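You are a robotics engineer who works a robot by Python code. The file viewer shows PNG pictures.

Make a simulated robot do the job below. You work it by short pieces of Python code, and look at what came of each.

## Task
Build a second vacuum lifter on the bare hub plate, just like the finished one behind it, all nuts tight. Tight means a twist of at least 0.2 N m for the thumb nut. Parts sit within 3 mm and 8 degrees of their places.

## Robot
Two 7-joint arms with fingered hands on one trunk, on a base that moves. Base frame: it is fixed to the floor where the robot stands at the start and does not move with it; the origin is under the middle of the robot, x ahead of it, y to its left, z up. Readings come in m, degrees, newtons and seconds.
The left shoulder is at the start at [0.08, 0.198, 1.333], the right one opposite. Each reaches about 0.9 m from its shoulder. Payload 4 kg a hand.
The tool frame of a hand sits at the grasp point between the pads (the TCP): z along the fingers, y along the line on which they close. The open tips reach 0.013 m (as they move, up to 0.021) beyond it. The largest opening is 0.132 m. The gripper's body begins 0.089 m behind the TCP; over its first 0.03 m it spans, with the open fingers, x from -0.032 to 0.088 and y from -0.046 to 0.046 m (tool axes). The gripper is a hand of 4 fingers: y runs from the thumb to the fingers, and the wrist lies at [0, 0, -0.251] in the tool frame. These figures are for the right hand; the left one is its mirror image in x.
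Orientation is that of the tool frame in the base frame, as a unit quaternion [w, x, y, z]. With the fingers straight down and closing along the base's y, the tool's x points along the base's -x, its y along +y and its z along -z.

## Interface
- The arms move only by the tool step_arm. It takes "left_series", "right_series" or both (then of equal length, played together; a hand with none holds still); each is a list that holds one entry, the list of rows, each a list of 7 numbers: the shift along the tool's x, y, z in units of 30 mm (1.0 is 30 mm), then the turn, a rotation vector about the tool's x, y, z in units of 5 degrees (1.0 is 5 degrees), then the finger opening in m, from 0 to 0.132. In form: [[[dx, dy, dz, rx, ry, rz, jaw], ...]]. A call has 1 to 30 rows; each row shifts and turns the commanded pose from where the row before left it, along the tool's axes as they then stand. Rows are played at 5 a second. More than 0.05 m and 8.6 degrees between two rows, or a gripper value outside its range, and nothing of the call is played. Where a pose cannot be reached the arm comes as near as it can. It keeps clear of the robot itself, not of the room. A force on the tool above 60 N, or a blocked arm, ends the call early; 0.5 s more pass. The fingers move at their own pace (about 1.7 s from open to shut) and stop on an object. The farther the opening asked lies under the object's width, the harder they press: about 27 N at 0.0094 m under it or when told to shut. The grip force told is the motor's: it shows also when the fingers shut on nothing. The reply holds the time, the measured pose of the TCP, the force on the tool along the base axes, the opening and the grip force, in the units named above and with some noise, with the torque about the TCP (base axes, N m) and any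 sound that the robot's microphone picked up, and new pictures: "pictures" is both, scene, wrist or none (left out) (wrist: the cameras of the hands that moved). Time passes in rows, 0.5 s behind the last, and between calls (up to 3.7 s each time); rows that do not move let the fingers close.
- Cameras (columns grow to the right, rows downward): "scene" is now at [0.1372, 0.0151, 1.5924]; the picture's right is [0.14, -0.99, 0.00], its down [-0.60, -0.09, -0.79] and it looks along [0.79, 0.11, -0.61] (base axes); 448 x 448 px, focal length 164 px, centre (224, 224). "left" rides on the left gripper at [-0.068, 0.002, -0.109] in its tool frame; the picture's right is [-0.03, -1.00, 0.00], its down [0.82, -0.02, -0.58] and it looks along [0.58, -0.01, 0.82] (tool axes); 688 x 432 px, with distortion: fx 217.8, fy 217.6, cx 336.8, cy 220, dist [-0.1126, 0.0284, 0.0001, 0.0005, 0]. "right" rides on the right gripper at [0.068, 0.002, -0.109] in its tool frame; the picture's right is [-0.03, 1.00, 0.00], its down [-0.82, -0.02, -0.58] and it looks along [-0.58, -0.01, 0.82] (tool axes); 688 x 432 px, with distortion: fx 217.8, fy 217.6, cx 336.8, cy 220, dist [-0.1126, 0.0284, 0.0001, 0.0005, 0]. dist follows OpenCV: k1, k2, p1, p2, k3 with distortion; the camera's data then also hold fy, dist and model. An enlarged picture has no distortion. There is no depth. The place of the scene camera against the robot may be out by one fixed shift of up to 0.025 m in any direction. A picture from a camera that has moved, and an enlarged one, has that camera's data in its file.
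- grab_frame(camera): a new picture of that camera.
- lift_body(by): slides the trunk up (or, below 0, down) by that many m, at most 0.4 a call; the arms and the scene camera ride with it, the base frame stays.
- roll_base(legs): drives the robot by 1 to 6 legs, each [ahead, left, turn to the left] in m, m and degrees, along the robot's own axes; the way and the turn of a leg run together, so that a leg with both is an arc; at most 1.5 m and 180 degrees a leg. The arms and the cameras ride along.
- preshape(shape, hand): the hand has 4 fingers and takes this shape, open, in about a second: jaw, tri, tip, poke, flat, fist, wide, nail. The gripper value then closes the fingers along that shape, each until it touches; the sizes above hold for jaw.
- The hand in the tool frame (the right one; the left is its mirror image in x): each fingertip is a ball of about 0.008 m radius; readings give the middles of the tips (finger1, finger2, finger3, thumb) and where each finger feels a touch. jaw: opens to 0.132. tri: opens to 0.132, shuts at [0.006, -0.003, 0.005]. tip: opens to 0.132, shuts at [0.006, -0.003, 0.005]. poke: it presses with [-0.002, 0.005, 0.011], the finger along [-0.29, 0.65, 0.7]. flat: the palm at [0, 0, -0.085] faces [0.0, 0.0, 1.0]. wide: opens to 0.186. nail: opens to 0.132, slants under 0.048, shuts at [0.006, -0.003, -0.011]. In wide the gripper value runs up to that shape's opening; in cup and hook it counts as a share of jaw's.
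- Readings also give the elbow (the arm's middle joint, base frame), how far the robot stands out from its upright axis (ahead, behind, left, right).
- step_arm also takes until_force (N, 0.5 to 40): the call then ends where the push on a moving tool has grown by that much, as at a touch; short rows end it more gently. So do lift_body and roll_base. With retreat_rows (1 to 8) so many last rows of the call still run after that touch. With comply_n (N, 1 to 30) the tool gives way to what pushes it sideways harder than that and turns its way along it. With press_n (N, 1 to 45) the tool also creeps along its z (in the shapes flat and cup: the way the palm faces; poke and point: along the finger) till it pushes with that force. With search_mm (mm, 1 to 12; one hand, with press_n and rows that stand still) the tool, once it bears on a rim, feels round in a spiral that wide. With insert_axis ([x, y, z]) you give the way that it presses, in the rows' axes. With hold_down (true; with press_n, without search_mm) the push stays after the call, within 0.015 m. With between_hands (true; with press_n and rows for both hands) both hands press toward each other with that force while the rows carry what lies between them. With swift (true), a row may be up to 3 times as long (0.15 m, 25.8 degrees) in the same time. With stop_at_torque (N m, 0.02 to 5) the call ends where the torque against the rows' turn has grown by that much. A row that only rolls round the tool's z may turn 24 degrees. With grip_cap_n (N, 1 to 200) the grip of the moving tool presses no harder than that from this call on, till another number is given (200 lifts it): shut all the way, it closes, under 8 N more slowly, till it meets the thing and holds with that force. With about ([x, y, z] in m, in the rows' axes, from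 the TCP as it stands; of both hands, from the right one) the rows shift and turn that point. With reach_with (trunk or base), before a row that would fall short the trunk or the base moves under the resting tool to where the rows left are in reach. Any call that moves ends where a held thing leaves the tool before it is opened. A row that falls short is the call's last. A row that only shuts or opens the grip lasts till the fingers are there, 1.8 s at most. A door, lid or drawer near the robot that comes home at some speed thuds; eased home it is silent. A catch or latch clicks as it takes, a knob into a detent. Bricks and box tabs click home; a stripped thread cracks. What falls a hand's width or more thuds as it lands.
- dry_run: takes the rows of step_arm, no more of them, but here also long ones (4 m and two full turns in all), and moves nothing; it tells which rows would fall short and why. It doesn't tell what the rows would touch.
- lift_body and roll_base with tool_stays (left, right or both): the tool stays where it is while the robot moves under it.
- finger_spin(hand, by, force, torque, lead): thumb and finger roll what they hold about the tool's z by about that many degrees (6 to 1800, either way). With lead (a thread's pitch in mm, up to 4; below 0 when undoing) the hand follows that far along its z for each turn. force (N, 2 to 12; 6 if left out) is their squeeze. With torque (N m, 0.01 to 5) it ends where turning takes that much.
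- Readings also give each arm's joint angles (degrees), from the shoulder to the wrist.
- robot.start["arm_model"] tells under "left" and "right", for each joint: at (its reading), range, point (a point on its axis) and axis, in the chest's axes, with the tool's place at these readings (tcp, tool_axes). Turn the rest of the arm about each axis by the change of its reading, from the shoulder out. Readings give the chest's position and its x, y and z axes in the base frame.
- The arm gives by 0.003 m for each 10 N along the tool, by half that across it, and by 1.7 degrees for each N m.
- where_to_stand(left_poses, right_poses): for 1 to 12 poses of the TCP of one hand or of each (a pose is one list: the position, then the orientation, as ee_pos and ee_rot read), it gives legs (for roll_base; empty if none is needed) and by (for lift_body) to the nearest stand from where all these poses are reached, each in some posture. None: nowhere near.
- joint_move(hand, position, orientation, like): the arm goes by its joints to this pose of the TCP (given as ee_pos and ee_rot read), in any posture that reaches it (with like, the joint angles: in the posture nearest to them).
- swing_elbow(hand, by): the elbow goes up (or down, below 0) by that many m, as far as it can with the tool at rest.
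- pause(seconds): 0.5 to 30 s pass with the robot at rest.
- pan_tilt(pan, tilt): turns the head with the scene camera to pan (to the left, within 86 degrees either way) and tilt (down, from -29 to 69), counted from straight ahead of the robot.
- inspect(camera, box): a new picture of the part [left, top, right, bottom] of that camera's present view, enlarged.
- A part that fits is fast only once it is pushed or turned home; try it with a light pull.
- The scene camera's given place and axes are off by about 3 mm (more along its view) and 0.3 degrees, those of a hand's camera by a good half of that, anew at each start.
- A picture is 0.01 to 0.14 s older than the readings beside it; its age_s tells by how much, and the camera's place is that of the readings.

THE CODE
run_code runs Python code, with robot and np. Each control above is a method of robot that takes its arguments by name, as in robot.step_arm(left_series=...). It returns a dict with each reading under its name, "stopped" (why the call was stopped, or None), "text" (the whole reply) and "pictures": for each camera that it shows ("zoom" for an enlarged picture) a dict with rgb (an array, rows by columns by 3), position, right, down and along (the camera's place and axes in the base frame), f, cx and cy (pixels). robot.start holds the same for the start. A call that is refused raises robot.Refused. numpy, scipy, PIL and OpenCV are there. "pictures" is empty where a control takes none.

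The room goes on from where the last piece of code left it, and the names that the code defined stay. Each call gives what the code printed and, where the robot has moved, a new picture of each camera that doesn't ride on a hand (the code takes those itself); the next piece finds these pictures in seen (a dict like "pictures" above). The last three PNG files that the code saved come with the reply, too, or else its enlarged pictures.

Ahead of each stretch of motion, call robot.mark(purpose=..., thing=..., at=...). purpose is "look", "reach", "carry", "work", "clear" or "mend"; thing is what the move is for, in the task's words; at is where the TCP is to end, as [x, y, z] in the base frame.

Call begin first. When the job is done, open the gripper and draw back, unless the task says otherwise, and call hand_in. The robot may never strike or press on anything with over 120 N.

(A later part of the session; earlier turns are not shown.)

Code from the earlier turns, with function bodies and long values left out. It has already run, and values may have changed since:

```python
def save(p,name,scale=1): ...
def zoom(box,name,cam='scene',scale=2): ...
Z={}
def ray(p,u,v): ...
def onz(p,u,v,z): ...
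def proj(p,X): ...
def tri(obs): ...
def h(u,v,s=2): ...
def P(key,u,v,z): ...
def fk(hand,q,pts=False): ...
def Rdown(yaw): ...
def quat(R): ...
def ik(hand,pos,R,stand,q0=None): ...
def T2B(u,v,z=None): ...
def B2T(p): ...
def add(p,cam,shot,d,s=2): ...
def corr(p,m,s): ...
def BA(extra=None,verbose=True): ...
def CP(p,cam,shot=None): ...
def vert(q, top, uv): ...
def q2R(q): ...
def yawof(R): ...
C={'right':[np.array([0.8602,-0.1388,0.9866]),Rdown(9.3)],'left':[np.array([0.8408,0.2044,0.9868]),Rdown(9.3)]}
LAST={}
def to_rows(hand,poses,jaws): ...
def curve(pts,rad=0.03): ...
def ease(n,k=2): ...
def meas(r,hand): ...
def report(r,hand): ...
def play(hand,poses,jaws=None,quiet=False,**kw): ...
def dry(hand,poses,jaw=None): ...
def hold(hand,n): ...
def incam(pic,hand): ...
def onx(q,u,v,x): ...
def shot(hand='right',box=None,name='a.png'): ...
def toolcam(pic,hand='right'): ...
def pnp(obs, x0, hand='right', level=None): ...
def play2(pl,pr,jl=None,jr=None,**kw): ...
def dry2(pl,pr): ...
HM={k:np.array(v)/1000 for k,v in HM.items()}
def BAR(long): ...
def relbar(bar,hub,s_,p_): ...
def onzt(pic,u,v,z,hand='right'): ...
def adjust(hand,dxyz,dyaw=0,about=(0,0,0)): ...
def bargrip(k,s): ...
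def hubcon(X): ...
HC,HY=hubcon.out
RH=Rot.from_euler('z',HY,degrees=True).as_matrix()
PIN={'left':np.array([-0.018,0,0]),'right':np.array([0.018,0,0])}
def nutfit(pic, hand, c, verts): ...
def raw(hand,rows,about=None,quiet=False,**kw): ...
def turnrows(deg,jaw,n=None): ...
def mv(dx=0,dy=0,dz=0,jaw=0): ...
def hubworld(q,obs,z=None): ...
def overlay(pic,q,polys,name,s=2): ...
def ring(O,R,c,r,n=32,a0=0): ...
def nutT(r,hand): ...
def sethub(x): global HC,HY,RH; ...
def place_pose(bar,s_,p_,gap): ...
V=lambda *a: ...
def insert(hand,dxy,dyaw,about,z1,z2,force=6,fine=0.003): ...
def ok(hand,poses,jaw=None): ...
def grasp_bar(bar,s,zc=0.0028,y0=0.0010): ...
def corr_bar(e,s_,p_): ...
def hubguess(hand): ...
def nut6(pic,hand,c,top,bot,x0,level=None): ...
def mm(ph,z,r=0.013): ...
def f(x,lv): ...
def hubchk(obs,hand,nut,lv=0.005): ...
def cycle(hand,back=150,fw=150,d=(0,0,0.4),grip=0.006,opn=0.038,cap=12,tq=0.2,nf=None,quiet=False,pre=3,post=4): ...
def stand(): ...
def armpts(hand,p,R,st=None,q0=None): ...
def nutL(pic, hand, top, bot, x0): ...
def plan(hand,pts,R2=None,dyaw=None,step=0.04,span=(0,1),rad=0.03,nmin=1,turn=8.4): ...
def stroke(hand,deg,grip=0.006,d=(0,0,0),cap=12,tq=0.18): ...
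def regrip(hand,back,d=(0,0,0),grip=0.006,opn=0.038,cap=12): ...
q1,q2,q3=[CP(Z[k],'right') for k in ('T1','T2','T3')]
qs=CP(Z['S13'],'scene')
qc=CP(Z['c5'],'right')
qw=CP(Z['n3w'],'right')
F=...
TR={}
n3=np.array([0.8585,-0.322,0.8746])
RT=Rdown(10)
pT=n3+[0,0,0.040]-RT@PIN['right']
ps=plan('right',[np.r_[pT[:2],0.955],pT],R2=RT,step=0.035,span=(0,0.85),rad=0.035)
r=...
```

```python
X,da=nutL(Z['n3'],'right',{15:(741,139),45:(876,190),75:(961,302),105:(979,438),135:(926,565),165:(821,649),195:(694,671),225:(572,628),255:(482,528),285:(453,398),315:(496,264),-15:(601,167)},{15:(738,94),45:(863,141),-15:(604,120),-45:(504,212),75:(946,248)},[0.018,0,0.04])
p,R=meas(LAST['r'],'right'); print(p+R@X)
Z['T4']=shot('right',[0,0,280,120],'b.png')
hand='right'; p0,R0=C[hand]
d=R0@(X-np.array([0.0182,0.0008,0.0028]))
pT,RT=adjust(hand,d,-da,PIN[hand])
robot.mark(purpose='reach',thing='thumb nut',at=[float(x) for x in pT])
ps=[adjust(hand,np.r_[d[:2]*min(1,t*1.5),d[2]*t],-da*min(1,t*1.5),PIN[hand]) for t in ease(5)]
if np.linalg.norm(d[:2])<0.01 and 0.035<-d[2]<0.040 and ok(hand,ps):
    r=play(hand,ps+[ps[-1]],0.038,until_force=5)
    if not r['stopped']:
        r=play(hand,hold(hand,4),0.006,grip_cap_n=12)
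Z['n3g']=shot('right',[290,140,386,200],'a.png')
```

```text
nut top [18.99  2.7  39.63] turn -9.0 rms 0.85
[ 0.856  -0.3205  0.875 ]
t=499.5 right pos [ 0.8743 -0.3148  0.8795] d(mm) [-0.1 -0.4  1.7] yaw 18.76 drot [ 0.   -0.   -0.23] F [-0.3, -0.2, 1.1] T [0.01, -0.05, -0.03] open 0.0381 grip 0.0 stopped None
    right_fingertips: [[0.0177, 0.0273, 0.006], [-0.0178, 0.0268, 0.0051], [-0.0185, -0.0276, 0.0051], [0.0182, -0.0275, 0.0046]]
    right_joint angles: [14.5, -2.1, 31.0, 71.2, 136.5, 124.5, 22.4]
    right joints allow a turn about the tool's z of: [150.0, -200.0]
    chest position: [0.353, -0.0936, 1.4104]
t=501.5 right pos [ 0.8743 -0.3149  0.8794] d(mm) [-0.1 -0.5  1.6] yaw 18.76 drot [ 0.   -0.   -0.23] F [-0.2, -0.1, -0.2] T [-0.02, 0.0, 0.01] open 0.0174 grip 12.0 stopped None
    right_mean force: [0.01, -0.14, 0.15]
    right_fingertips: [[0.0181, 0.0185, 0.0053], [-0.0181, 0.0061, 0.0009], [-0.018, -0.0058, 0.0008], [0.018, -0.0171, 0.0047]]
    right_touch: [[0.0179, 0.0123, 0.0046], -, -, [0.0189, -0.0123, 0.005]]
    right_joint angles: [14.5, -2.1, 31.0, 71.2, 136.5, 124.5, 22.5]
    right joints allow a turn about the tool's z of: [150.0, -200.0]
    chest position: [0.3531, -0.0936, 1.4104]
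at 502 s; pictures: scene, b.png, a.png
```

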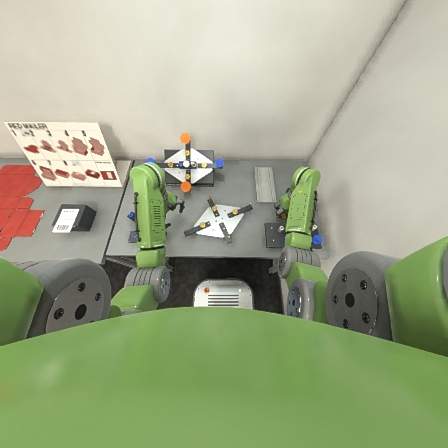

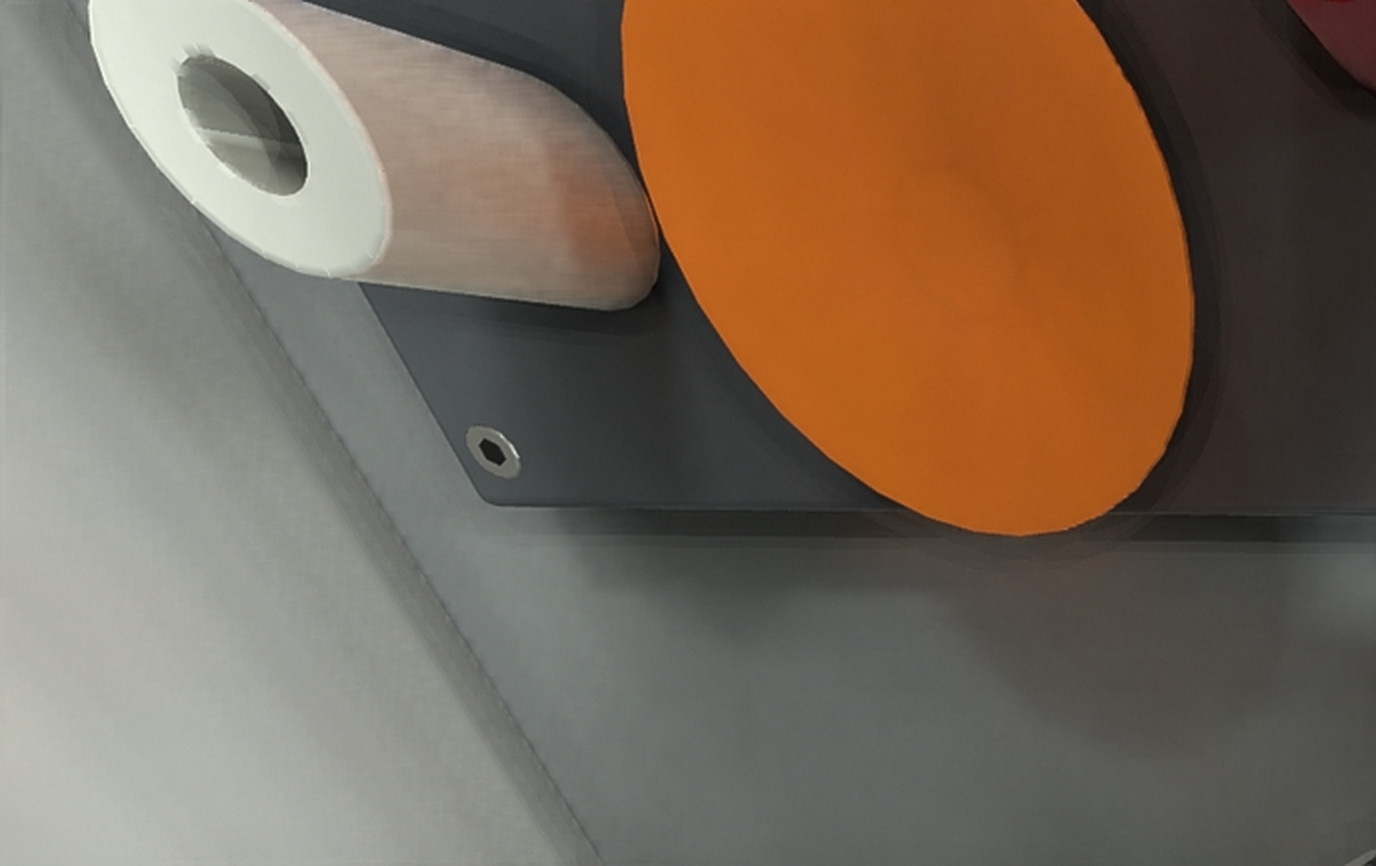

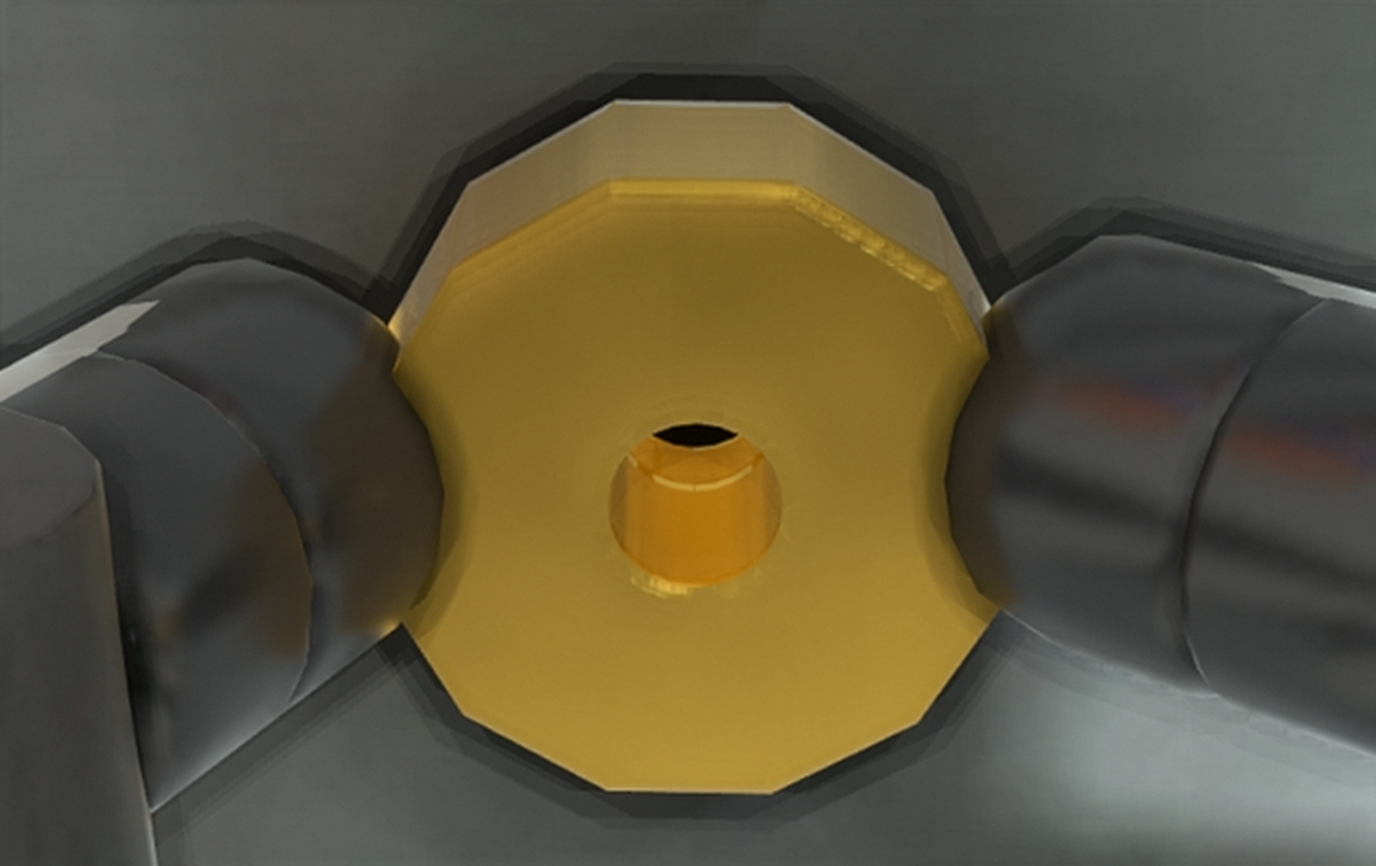

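```python
sethub([0.7853,-0.0082,33.45])
stud=HC+RH@V(-58,0,22)
RT=Rdown(107); pT=stud+[0,0,0.016+0.011]-RT@PIN['right']
p0,R0=C['right']
ps=plan('right',[np.r_[p0[:2],0.958],np.r_[pT[:2],0.958],pT],R2=RT,step=0.04,span=(0.1,0.85),rad=0.03)
print(len(ps))
if ok('right',ps):
    robot.mark(purpose='carry',thing='thumb nut',at=[float(x) for x in pT-[0,0,0.017]])
    r=play('right',ps+[ps[-1]]*2,0.006)
Z['d1']=shot('right',None,'b.png')
Z['d1n']=shot('right',[290,130,386,200],'a.png')
```

```text
16
t=505.9 right pos [ 0.7328 -0.0234  0.9209] d(mm) [ 1.2 -0.4 -3.6] yaw 106.99 drot [ 0.09 -0.07 -0.01] F [-0.8, -1.3, -1.3] T [0.0, 0.0, -0.03] open 0.0174 grip 12.3 stopped None
    right_mean force: [0.04, 0.06, -0.84]
    right_fingertips: [[0.0186, 0.0172, 0.0059], [-0.0181, 0.0061, 0.0009], [-0.018, -0.0058, 0.0008], [0.018, -0.0171, 0.0047]]
    right_touch: [[0.0182, 0.0123, 0.005], -, -, [0.0189, -0.0117, 0.0056]]
    right_joint angles: [-33.7, -17.0, 47.7, 76.6, 128.6, 136.4, -25.4]
    right joints allow a turn about the tool's z of: [210.0, -160.0]
    chest position: [0.3516, -0.0933, 1.4046]
at 506 s; pictures: scene, b.png, a.png
```

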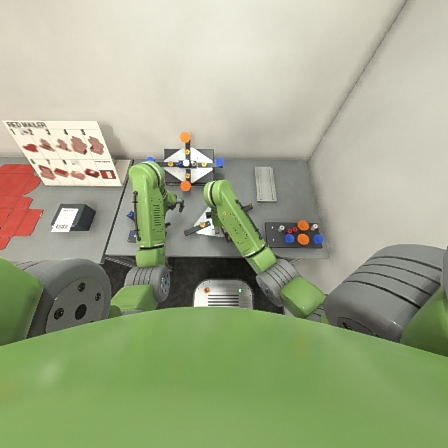

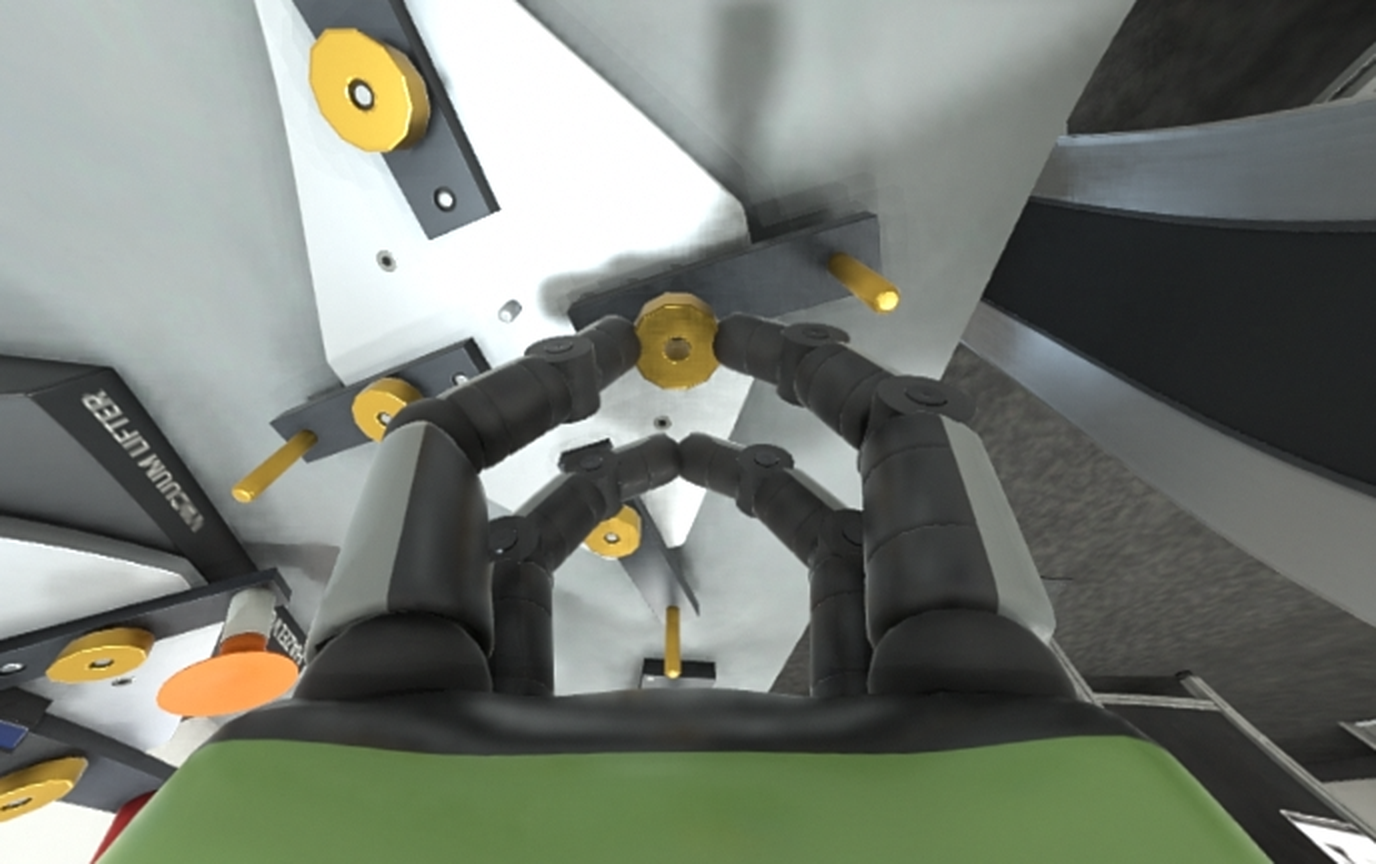

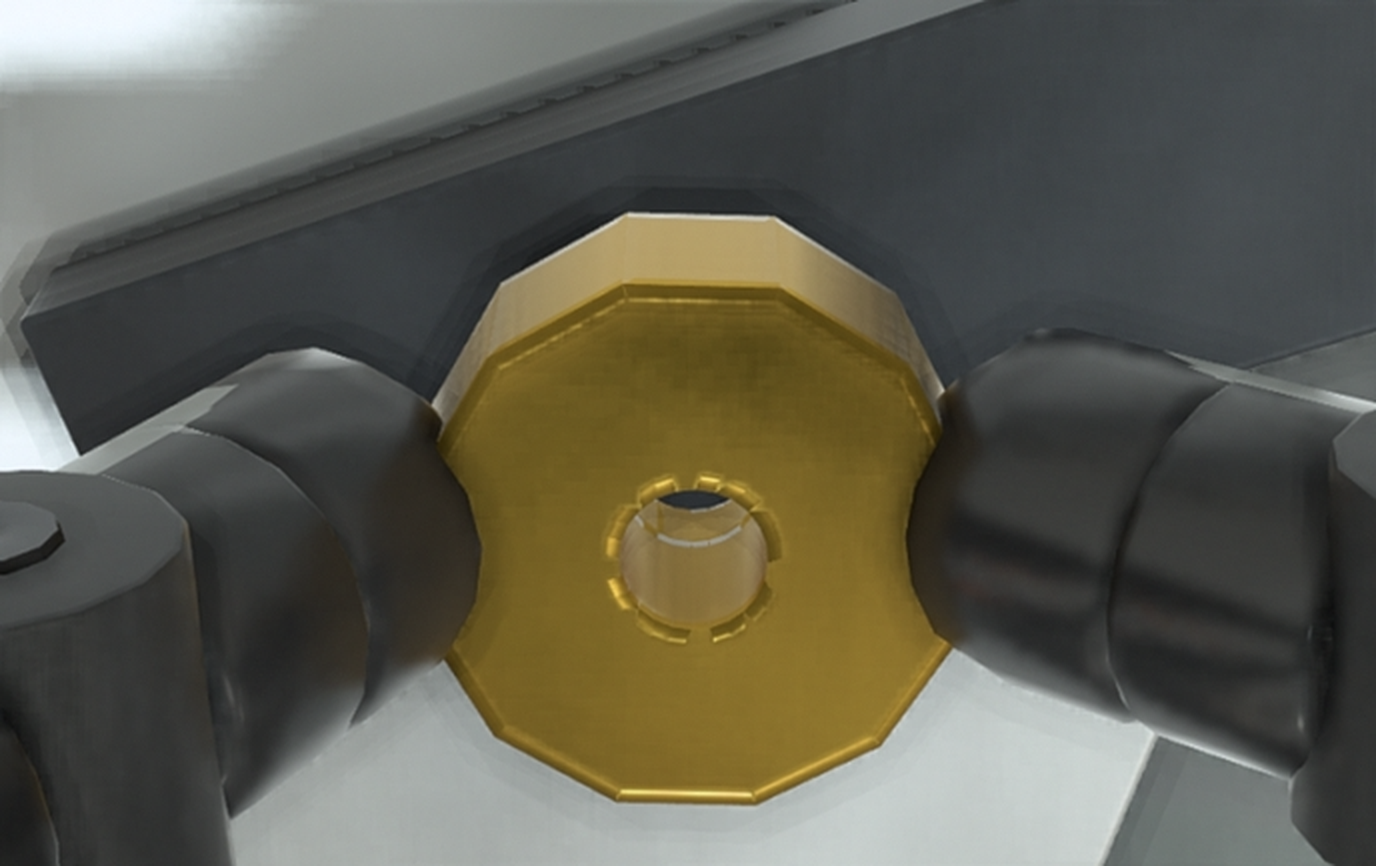

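```python
Z['d1a']=shot('right',[150,30,350,225],'a.png')
Z['d1b']=shot('right',[280,190,380,290],'b.png')
Z['S15']=zoom([260,203,330,263],'c.png')
```

```text
at 506 s; pictures: a.png, b.png, c.png
```

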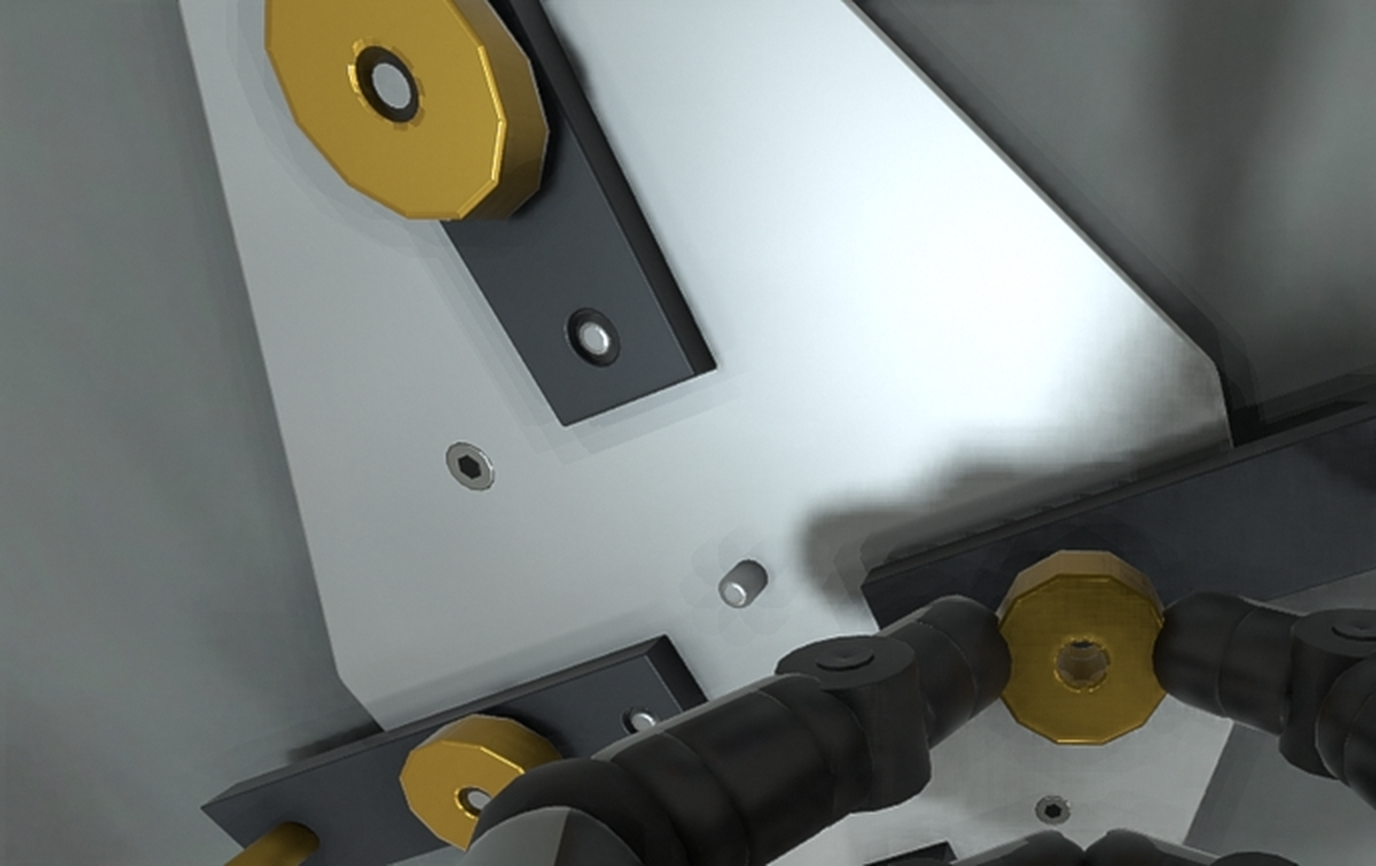

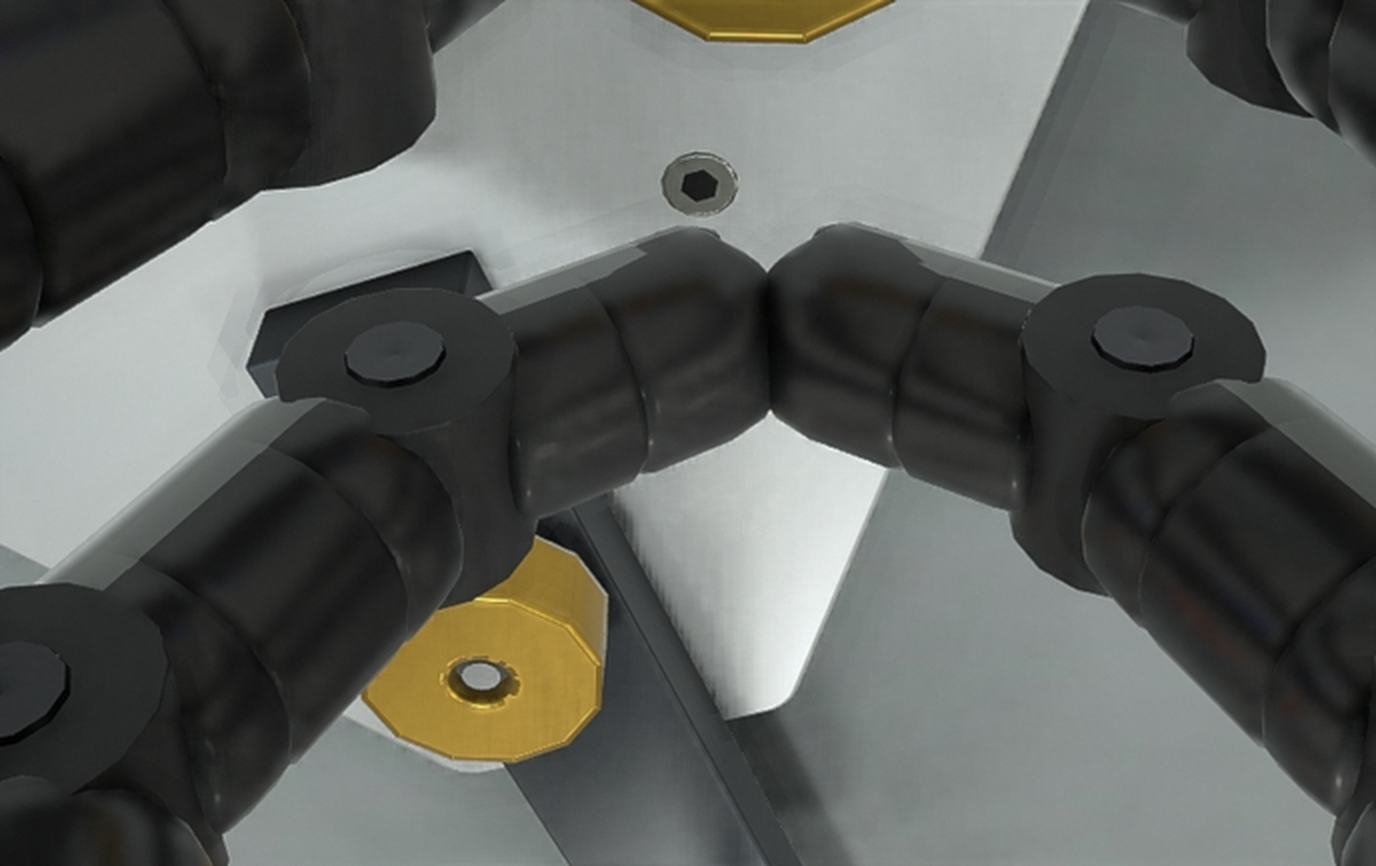

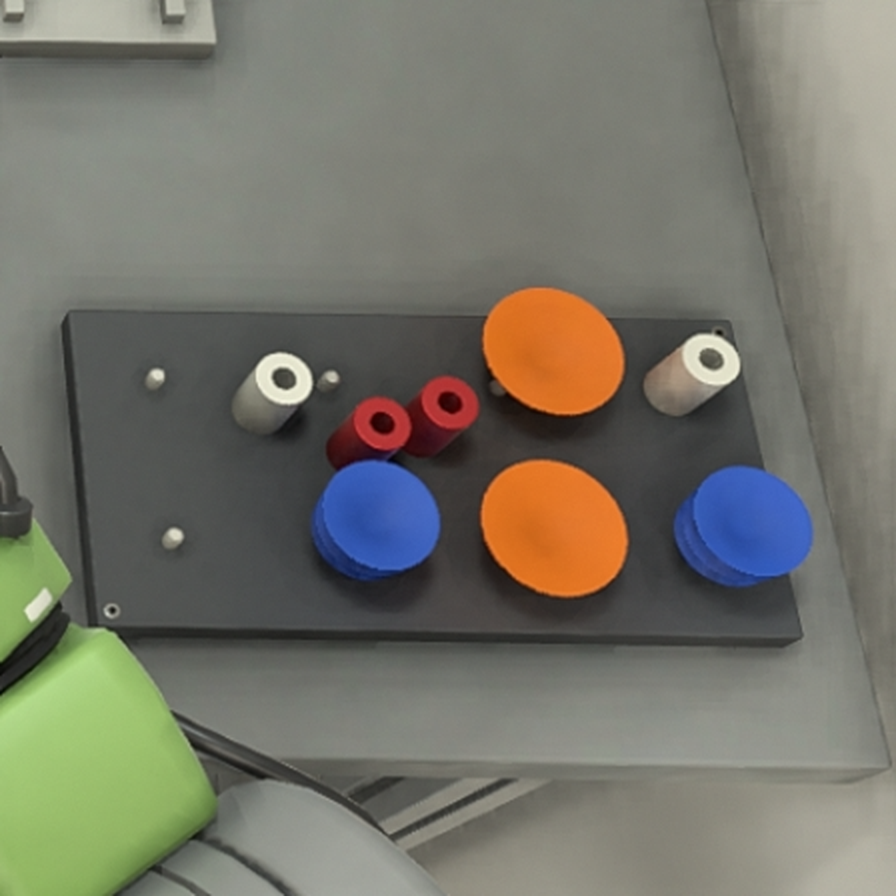

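```python
A_=Z['d1a']; B_=Z['d1b']; N_=Z['d1n']
O,Rh=hubchk([(A_,HM['sR'],392,86),(A_,HM['pR'],594,338),(A_,HM['scrB'],470,466),(A_,HM['cR'],735,593),(A_,HM['scrF'],1052,810),(A_,HM['pB'],643,721),(B_,HM['scrF'],700,184),(B_,HM['sL'],481,675)],'right',(-58,0))
Xn,da=nutL(N_,'right',{-15:(623,281),15:(780,284),45:(910,370),135:(882,746),165:(758,805),195:(616,801),225:(495,737),-45:(489,360)},{-15:(627,212),15:(776,216),45:(897,293),-45:(502,285)},[0.018,0,0.003])
dd=(O+Rh@V(-58,0,22))-Xn-V(0,0,12); print(dd*1000)
overlay(Z['d1n'],toolcam(N_,'right'),[(ring(O,Rh,V(-58,0,22),0.003),(0,255,0)),(ring(Xn,np.eye(3),V(0,0,12),0.0033),(0,255,255)),([O+Rh@V(*c) for c in [(-18,-12,10),(-125,-12,10),(-125,12,10),(-18,12,10)]],(255,0,0))],'a.png')
```

```text
pnp [  1.12 -53.9   47.28] yaw,tilt [-73.45  -0.17  -0.19] rms 0.63
stud at bar top [17.67  1.66 37.17] hub world [ 0.7847 -0.0086  0.8737] 33.54
nut top [17.67  1.38  2.65] turn 2.8 rms 0.9
[ 0.0344  0.2507 10.5166]
at 506 s; pictures: a.png
```

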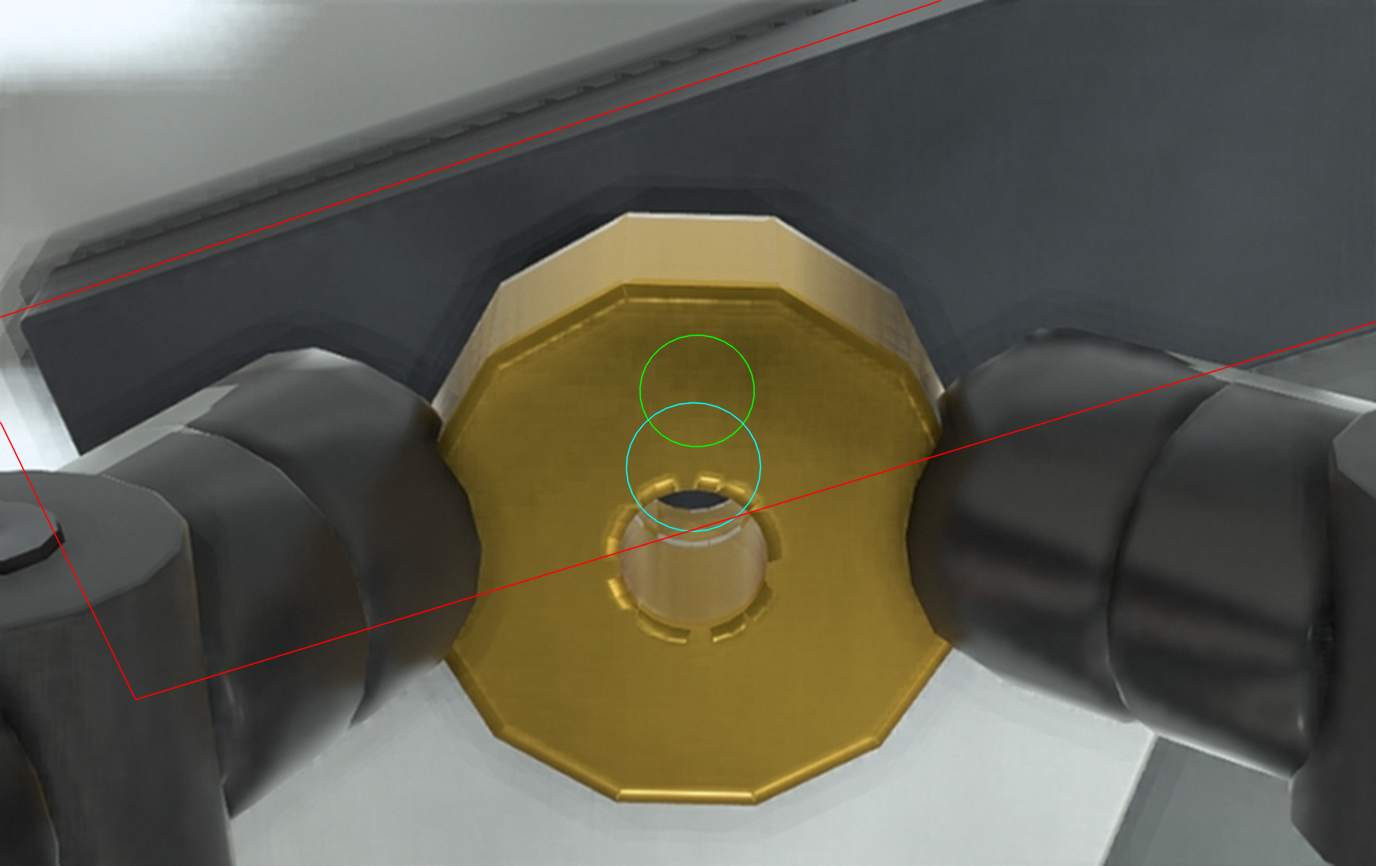

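```python
p,R=meas(LAST['r'],'right')
r=insert('right',R@V(-0.3,0.3,0),0,PIN['right'],0.007,0.019,force=3.5,fine=0.0025)
Z['d2n']=shot('right',[290,130,386,200],'a.png')
Z['d2a']=shot('right',[130,20,350,225],'b.png')
```

```text
t=507.7 right pos [ 0.7326 -0.0231  0.9036] d(mm) [ 1.3 -0.3 -1.9] yaw 106.99 drot [ 0.09 -0.07 -0.01] F [1.0, -0.7, -0.4] T [0.03, -0.03, -0.01] open 0.0173 grip 12.0 stopped None
    right_fingertips: [[0.0186, 0.0172, 0.0059], [-0.0181, 0.0061, 0.0009], [-0.018, -0.0058, 0.0008], [0.018, -0.0171, 0.0047]]
    right_touch: [[0.0178, 0.0119, 0.0051], -, -, [0.0192, -0.0115, 0.0046]]
    right_joint angles: [-34.0, -16.1, 44.5, 76.7, 131.2, 132.6, -22.5]
    right joints allow a turn about the tool's z of: [200.0, -160.0]
    chest position: [0.3518, -0.0934, 1.4046]
at 508 s; pictures: scene, a.png, b.png
```

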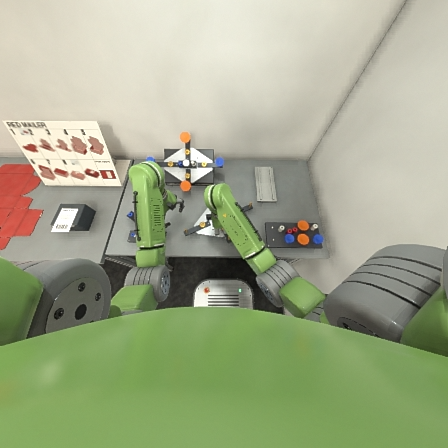

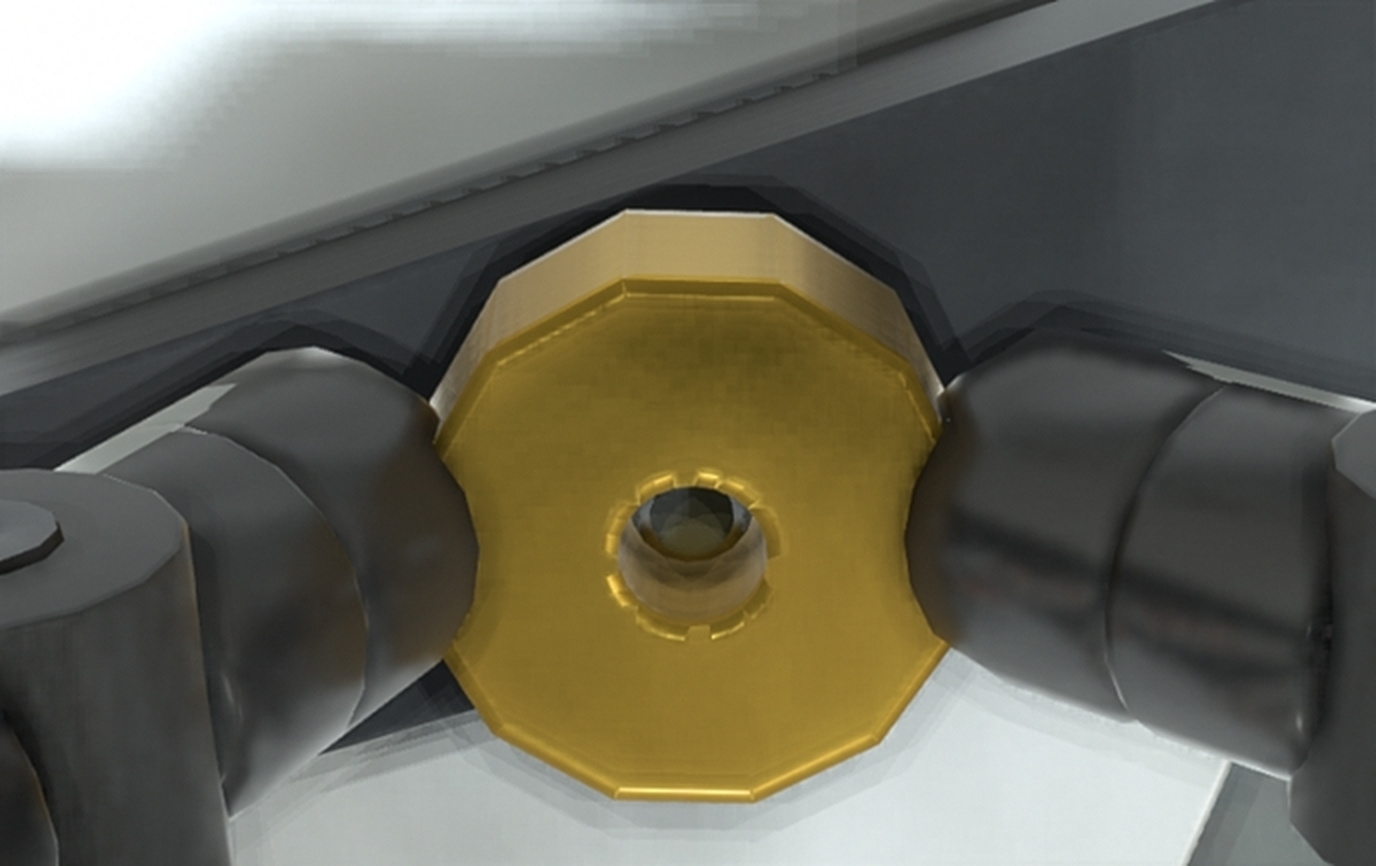

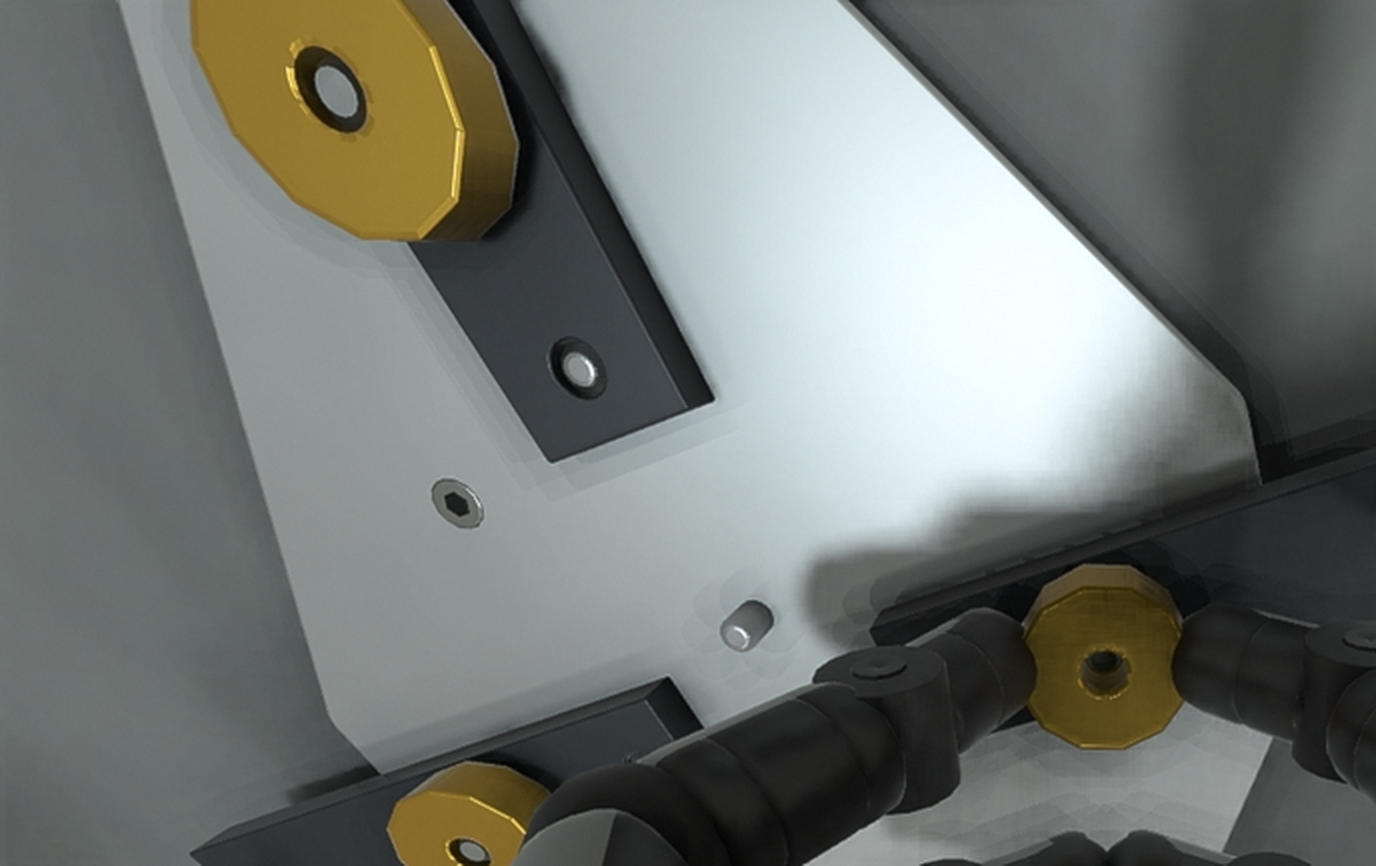

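```python
robot.mark(purpose='work',thing='thumb nut',at=[float(x) for x in adjust('right',[0,0,0],-148,PIN['right'])[0]])
print(ok('right',[adjust('right',[0,0,0],-148*t/20,PIN['right']) for t in range(1,21)]))
r=stroke('right',148,d=(0,0,0.6))
Z['d3n']=shot('right',[290,130,386,200],'a.png')
Z['d3']=shot('right',None,'b.png')
```

```text
True
509.7 z 0.9047 yaw -40.9 Ftool [ 0.6  1.1 -1.5] T 0.03 grip 12.5 0.0172 None []
at 510 s; pictures: scene, a.png, b.png
```

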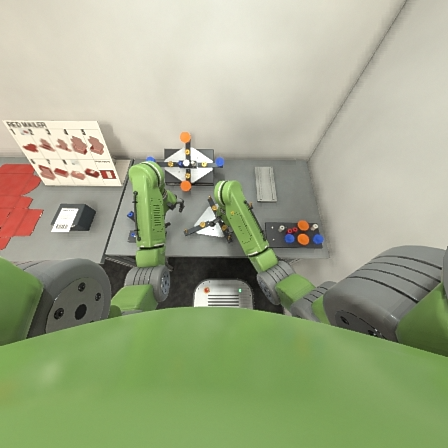

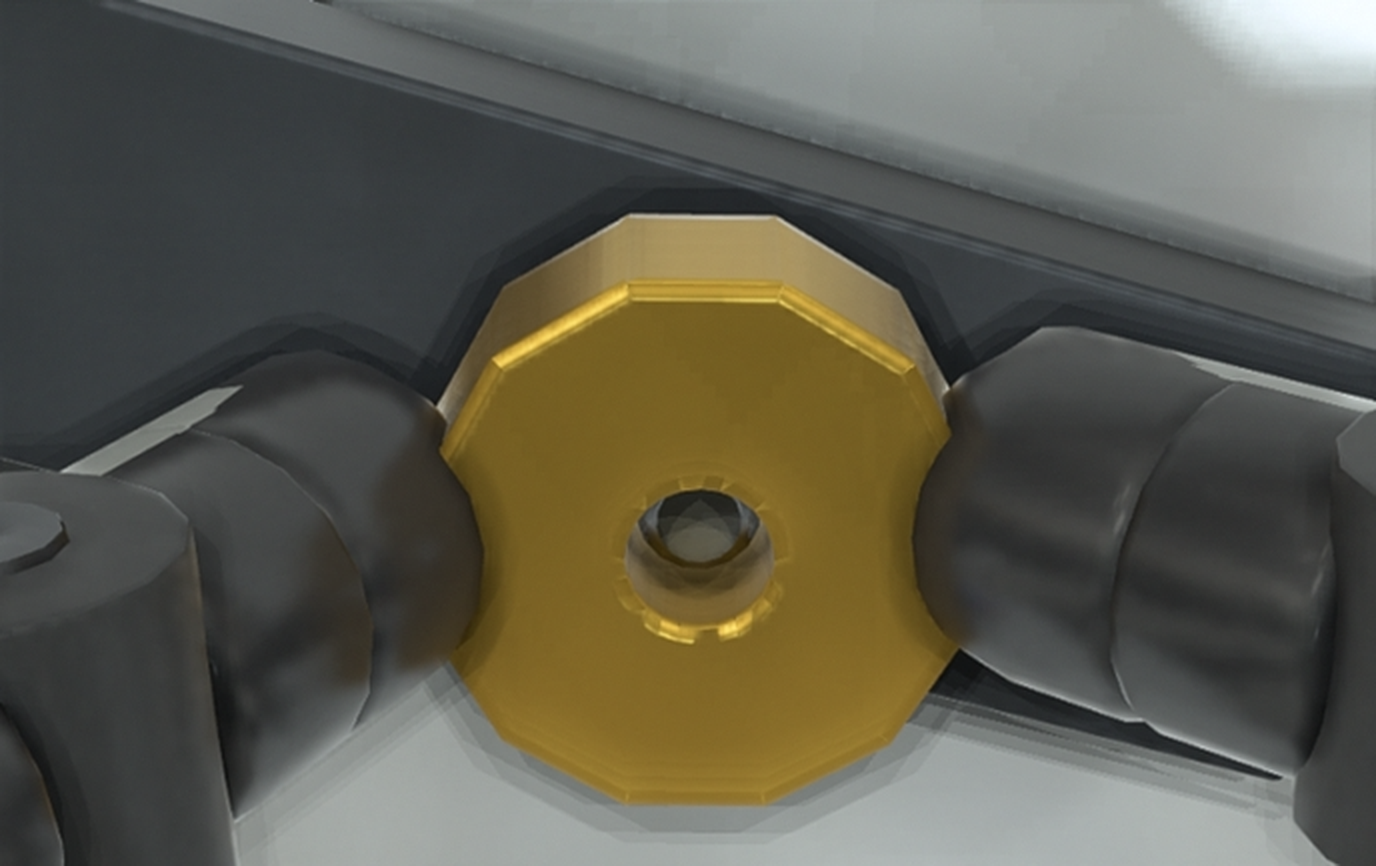

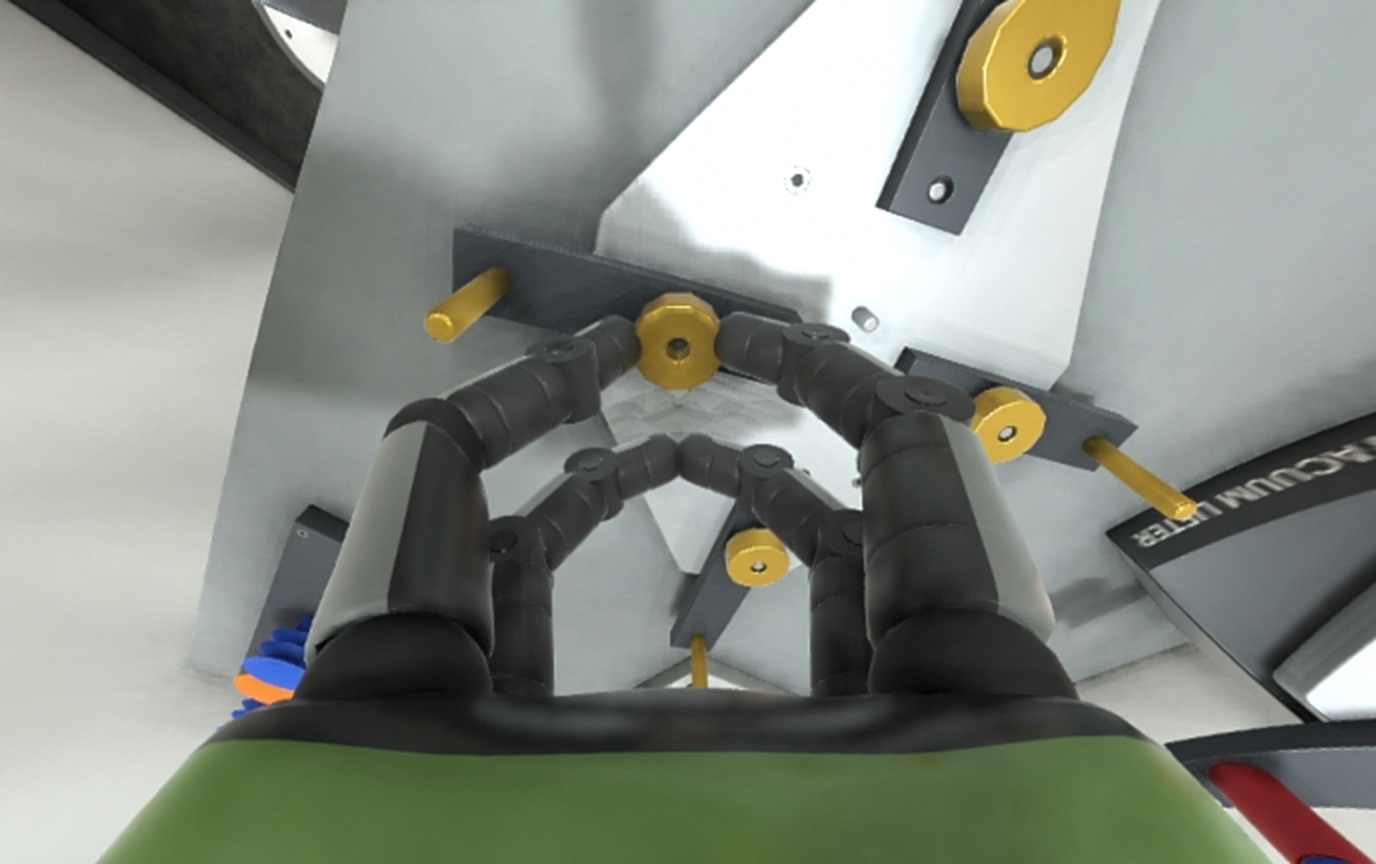

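```python
for i in range(5):
    r=cycle('right',149 if i==0 else 150,150,d=(0,0.3 if i==0 else 0,0.4),tq=0.18,pre=2,post=3)
    if r['stopped'] or np.linalg.norm(r['right_ft_force'][:2])>5: break
Z['d4n']=shot('right',[290,130,386,200],'a.png')
Z['d4']=shot('right',[380,10,580,230],'b.png')
```

```text
516.4 z 0.9014 yaw -42.1 Ftool [2.  2.1 0.8] T 0.058 grip 12.0 0.0164 None []
522.9 z 0.9032 yaw -41.9 Ftool [-0.2  1.4 -0.3] T 0.045 grip 6.0 0.0189 None []
529.2 z 0.9035 yaw -42.2 Ftool [ 1.6 -0.4  0.2] T 0.043 grip 9.7 0.0194 None []
535.6 z 0.9025 yaw -42.3 Ftool [-0.4  1.2  0.4] T 0.011 grip 12.0 0.0187 None []
542.1 z 0.901 yaw -42.5 Ftool [1.8 1.4 0.1] T 0.004 grip 11.3 0.0171 None []
at 542 s; pictures: scene, a.png, b.png
```

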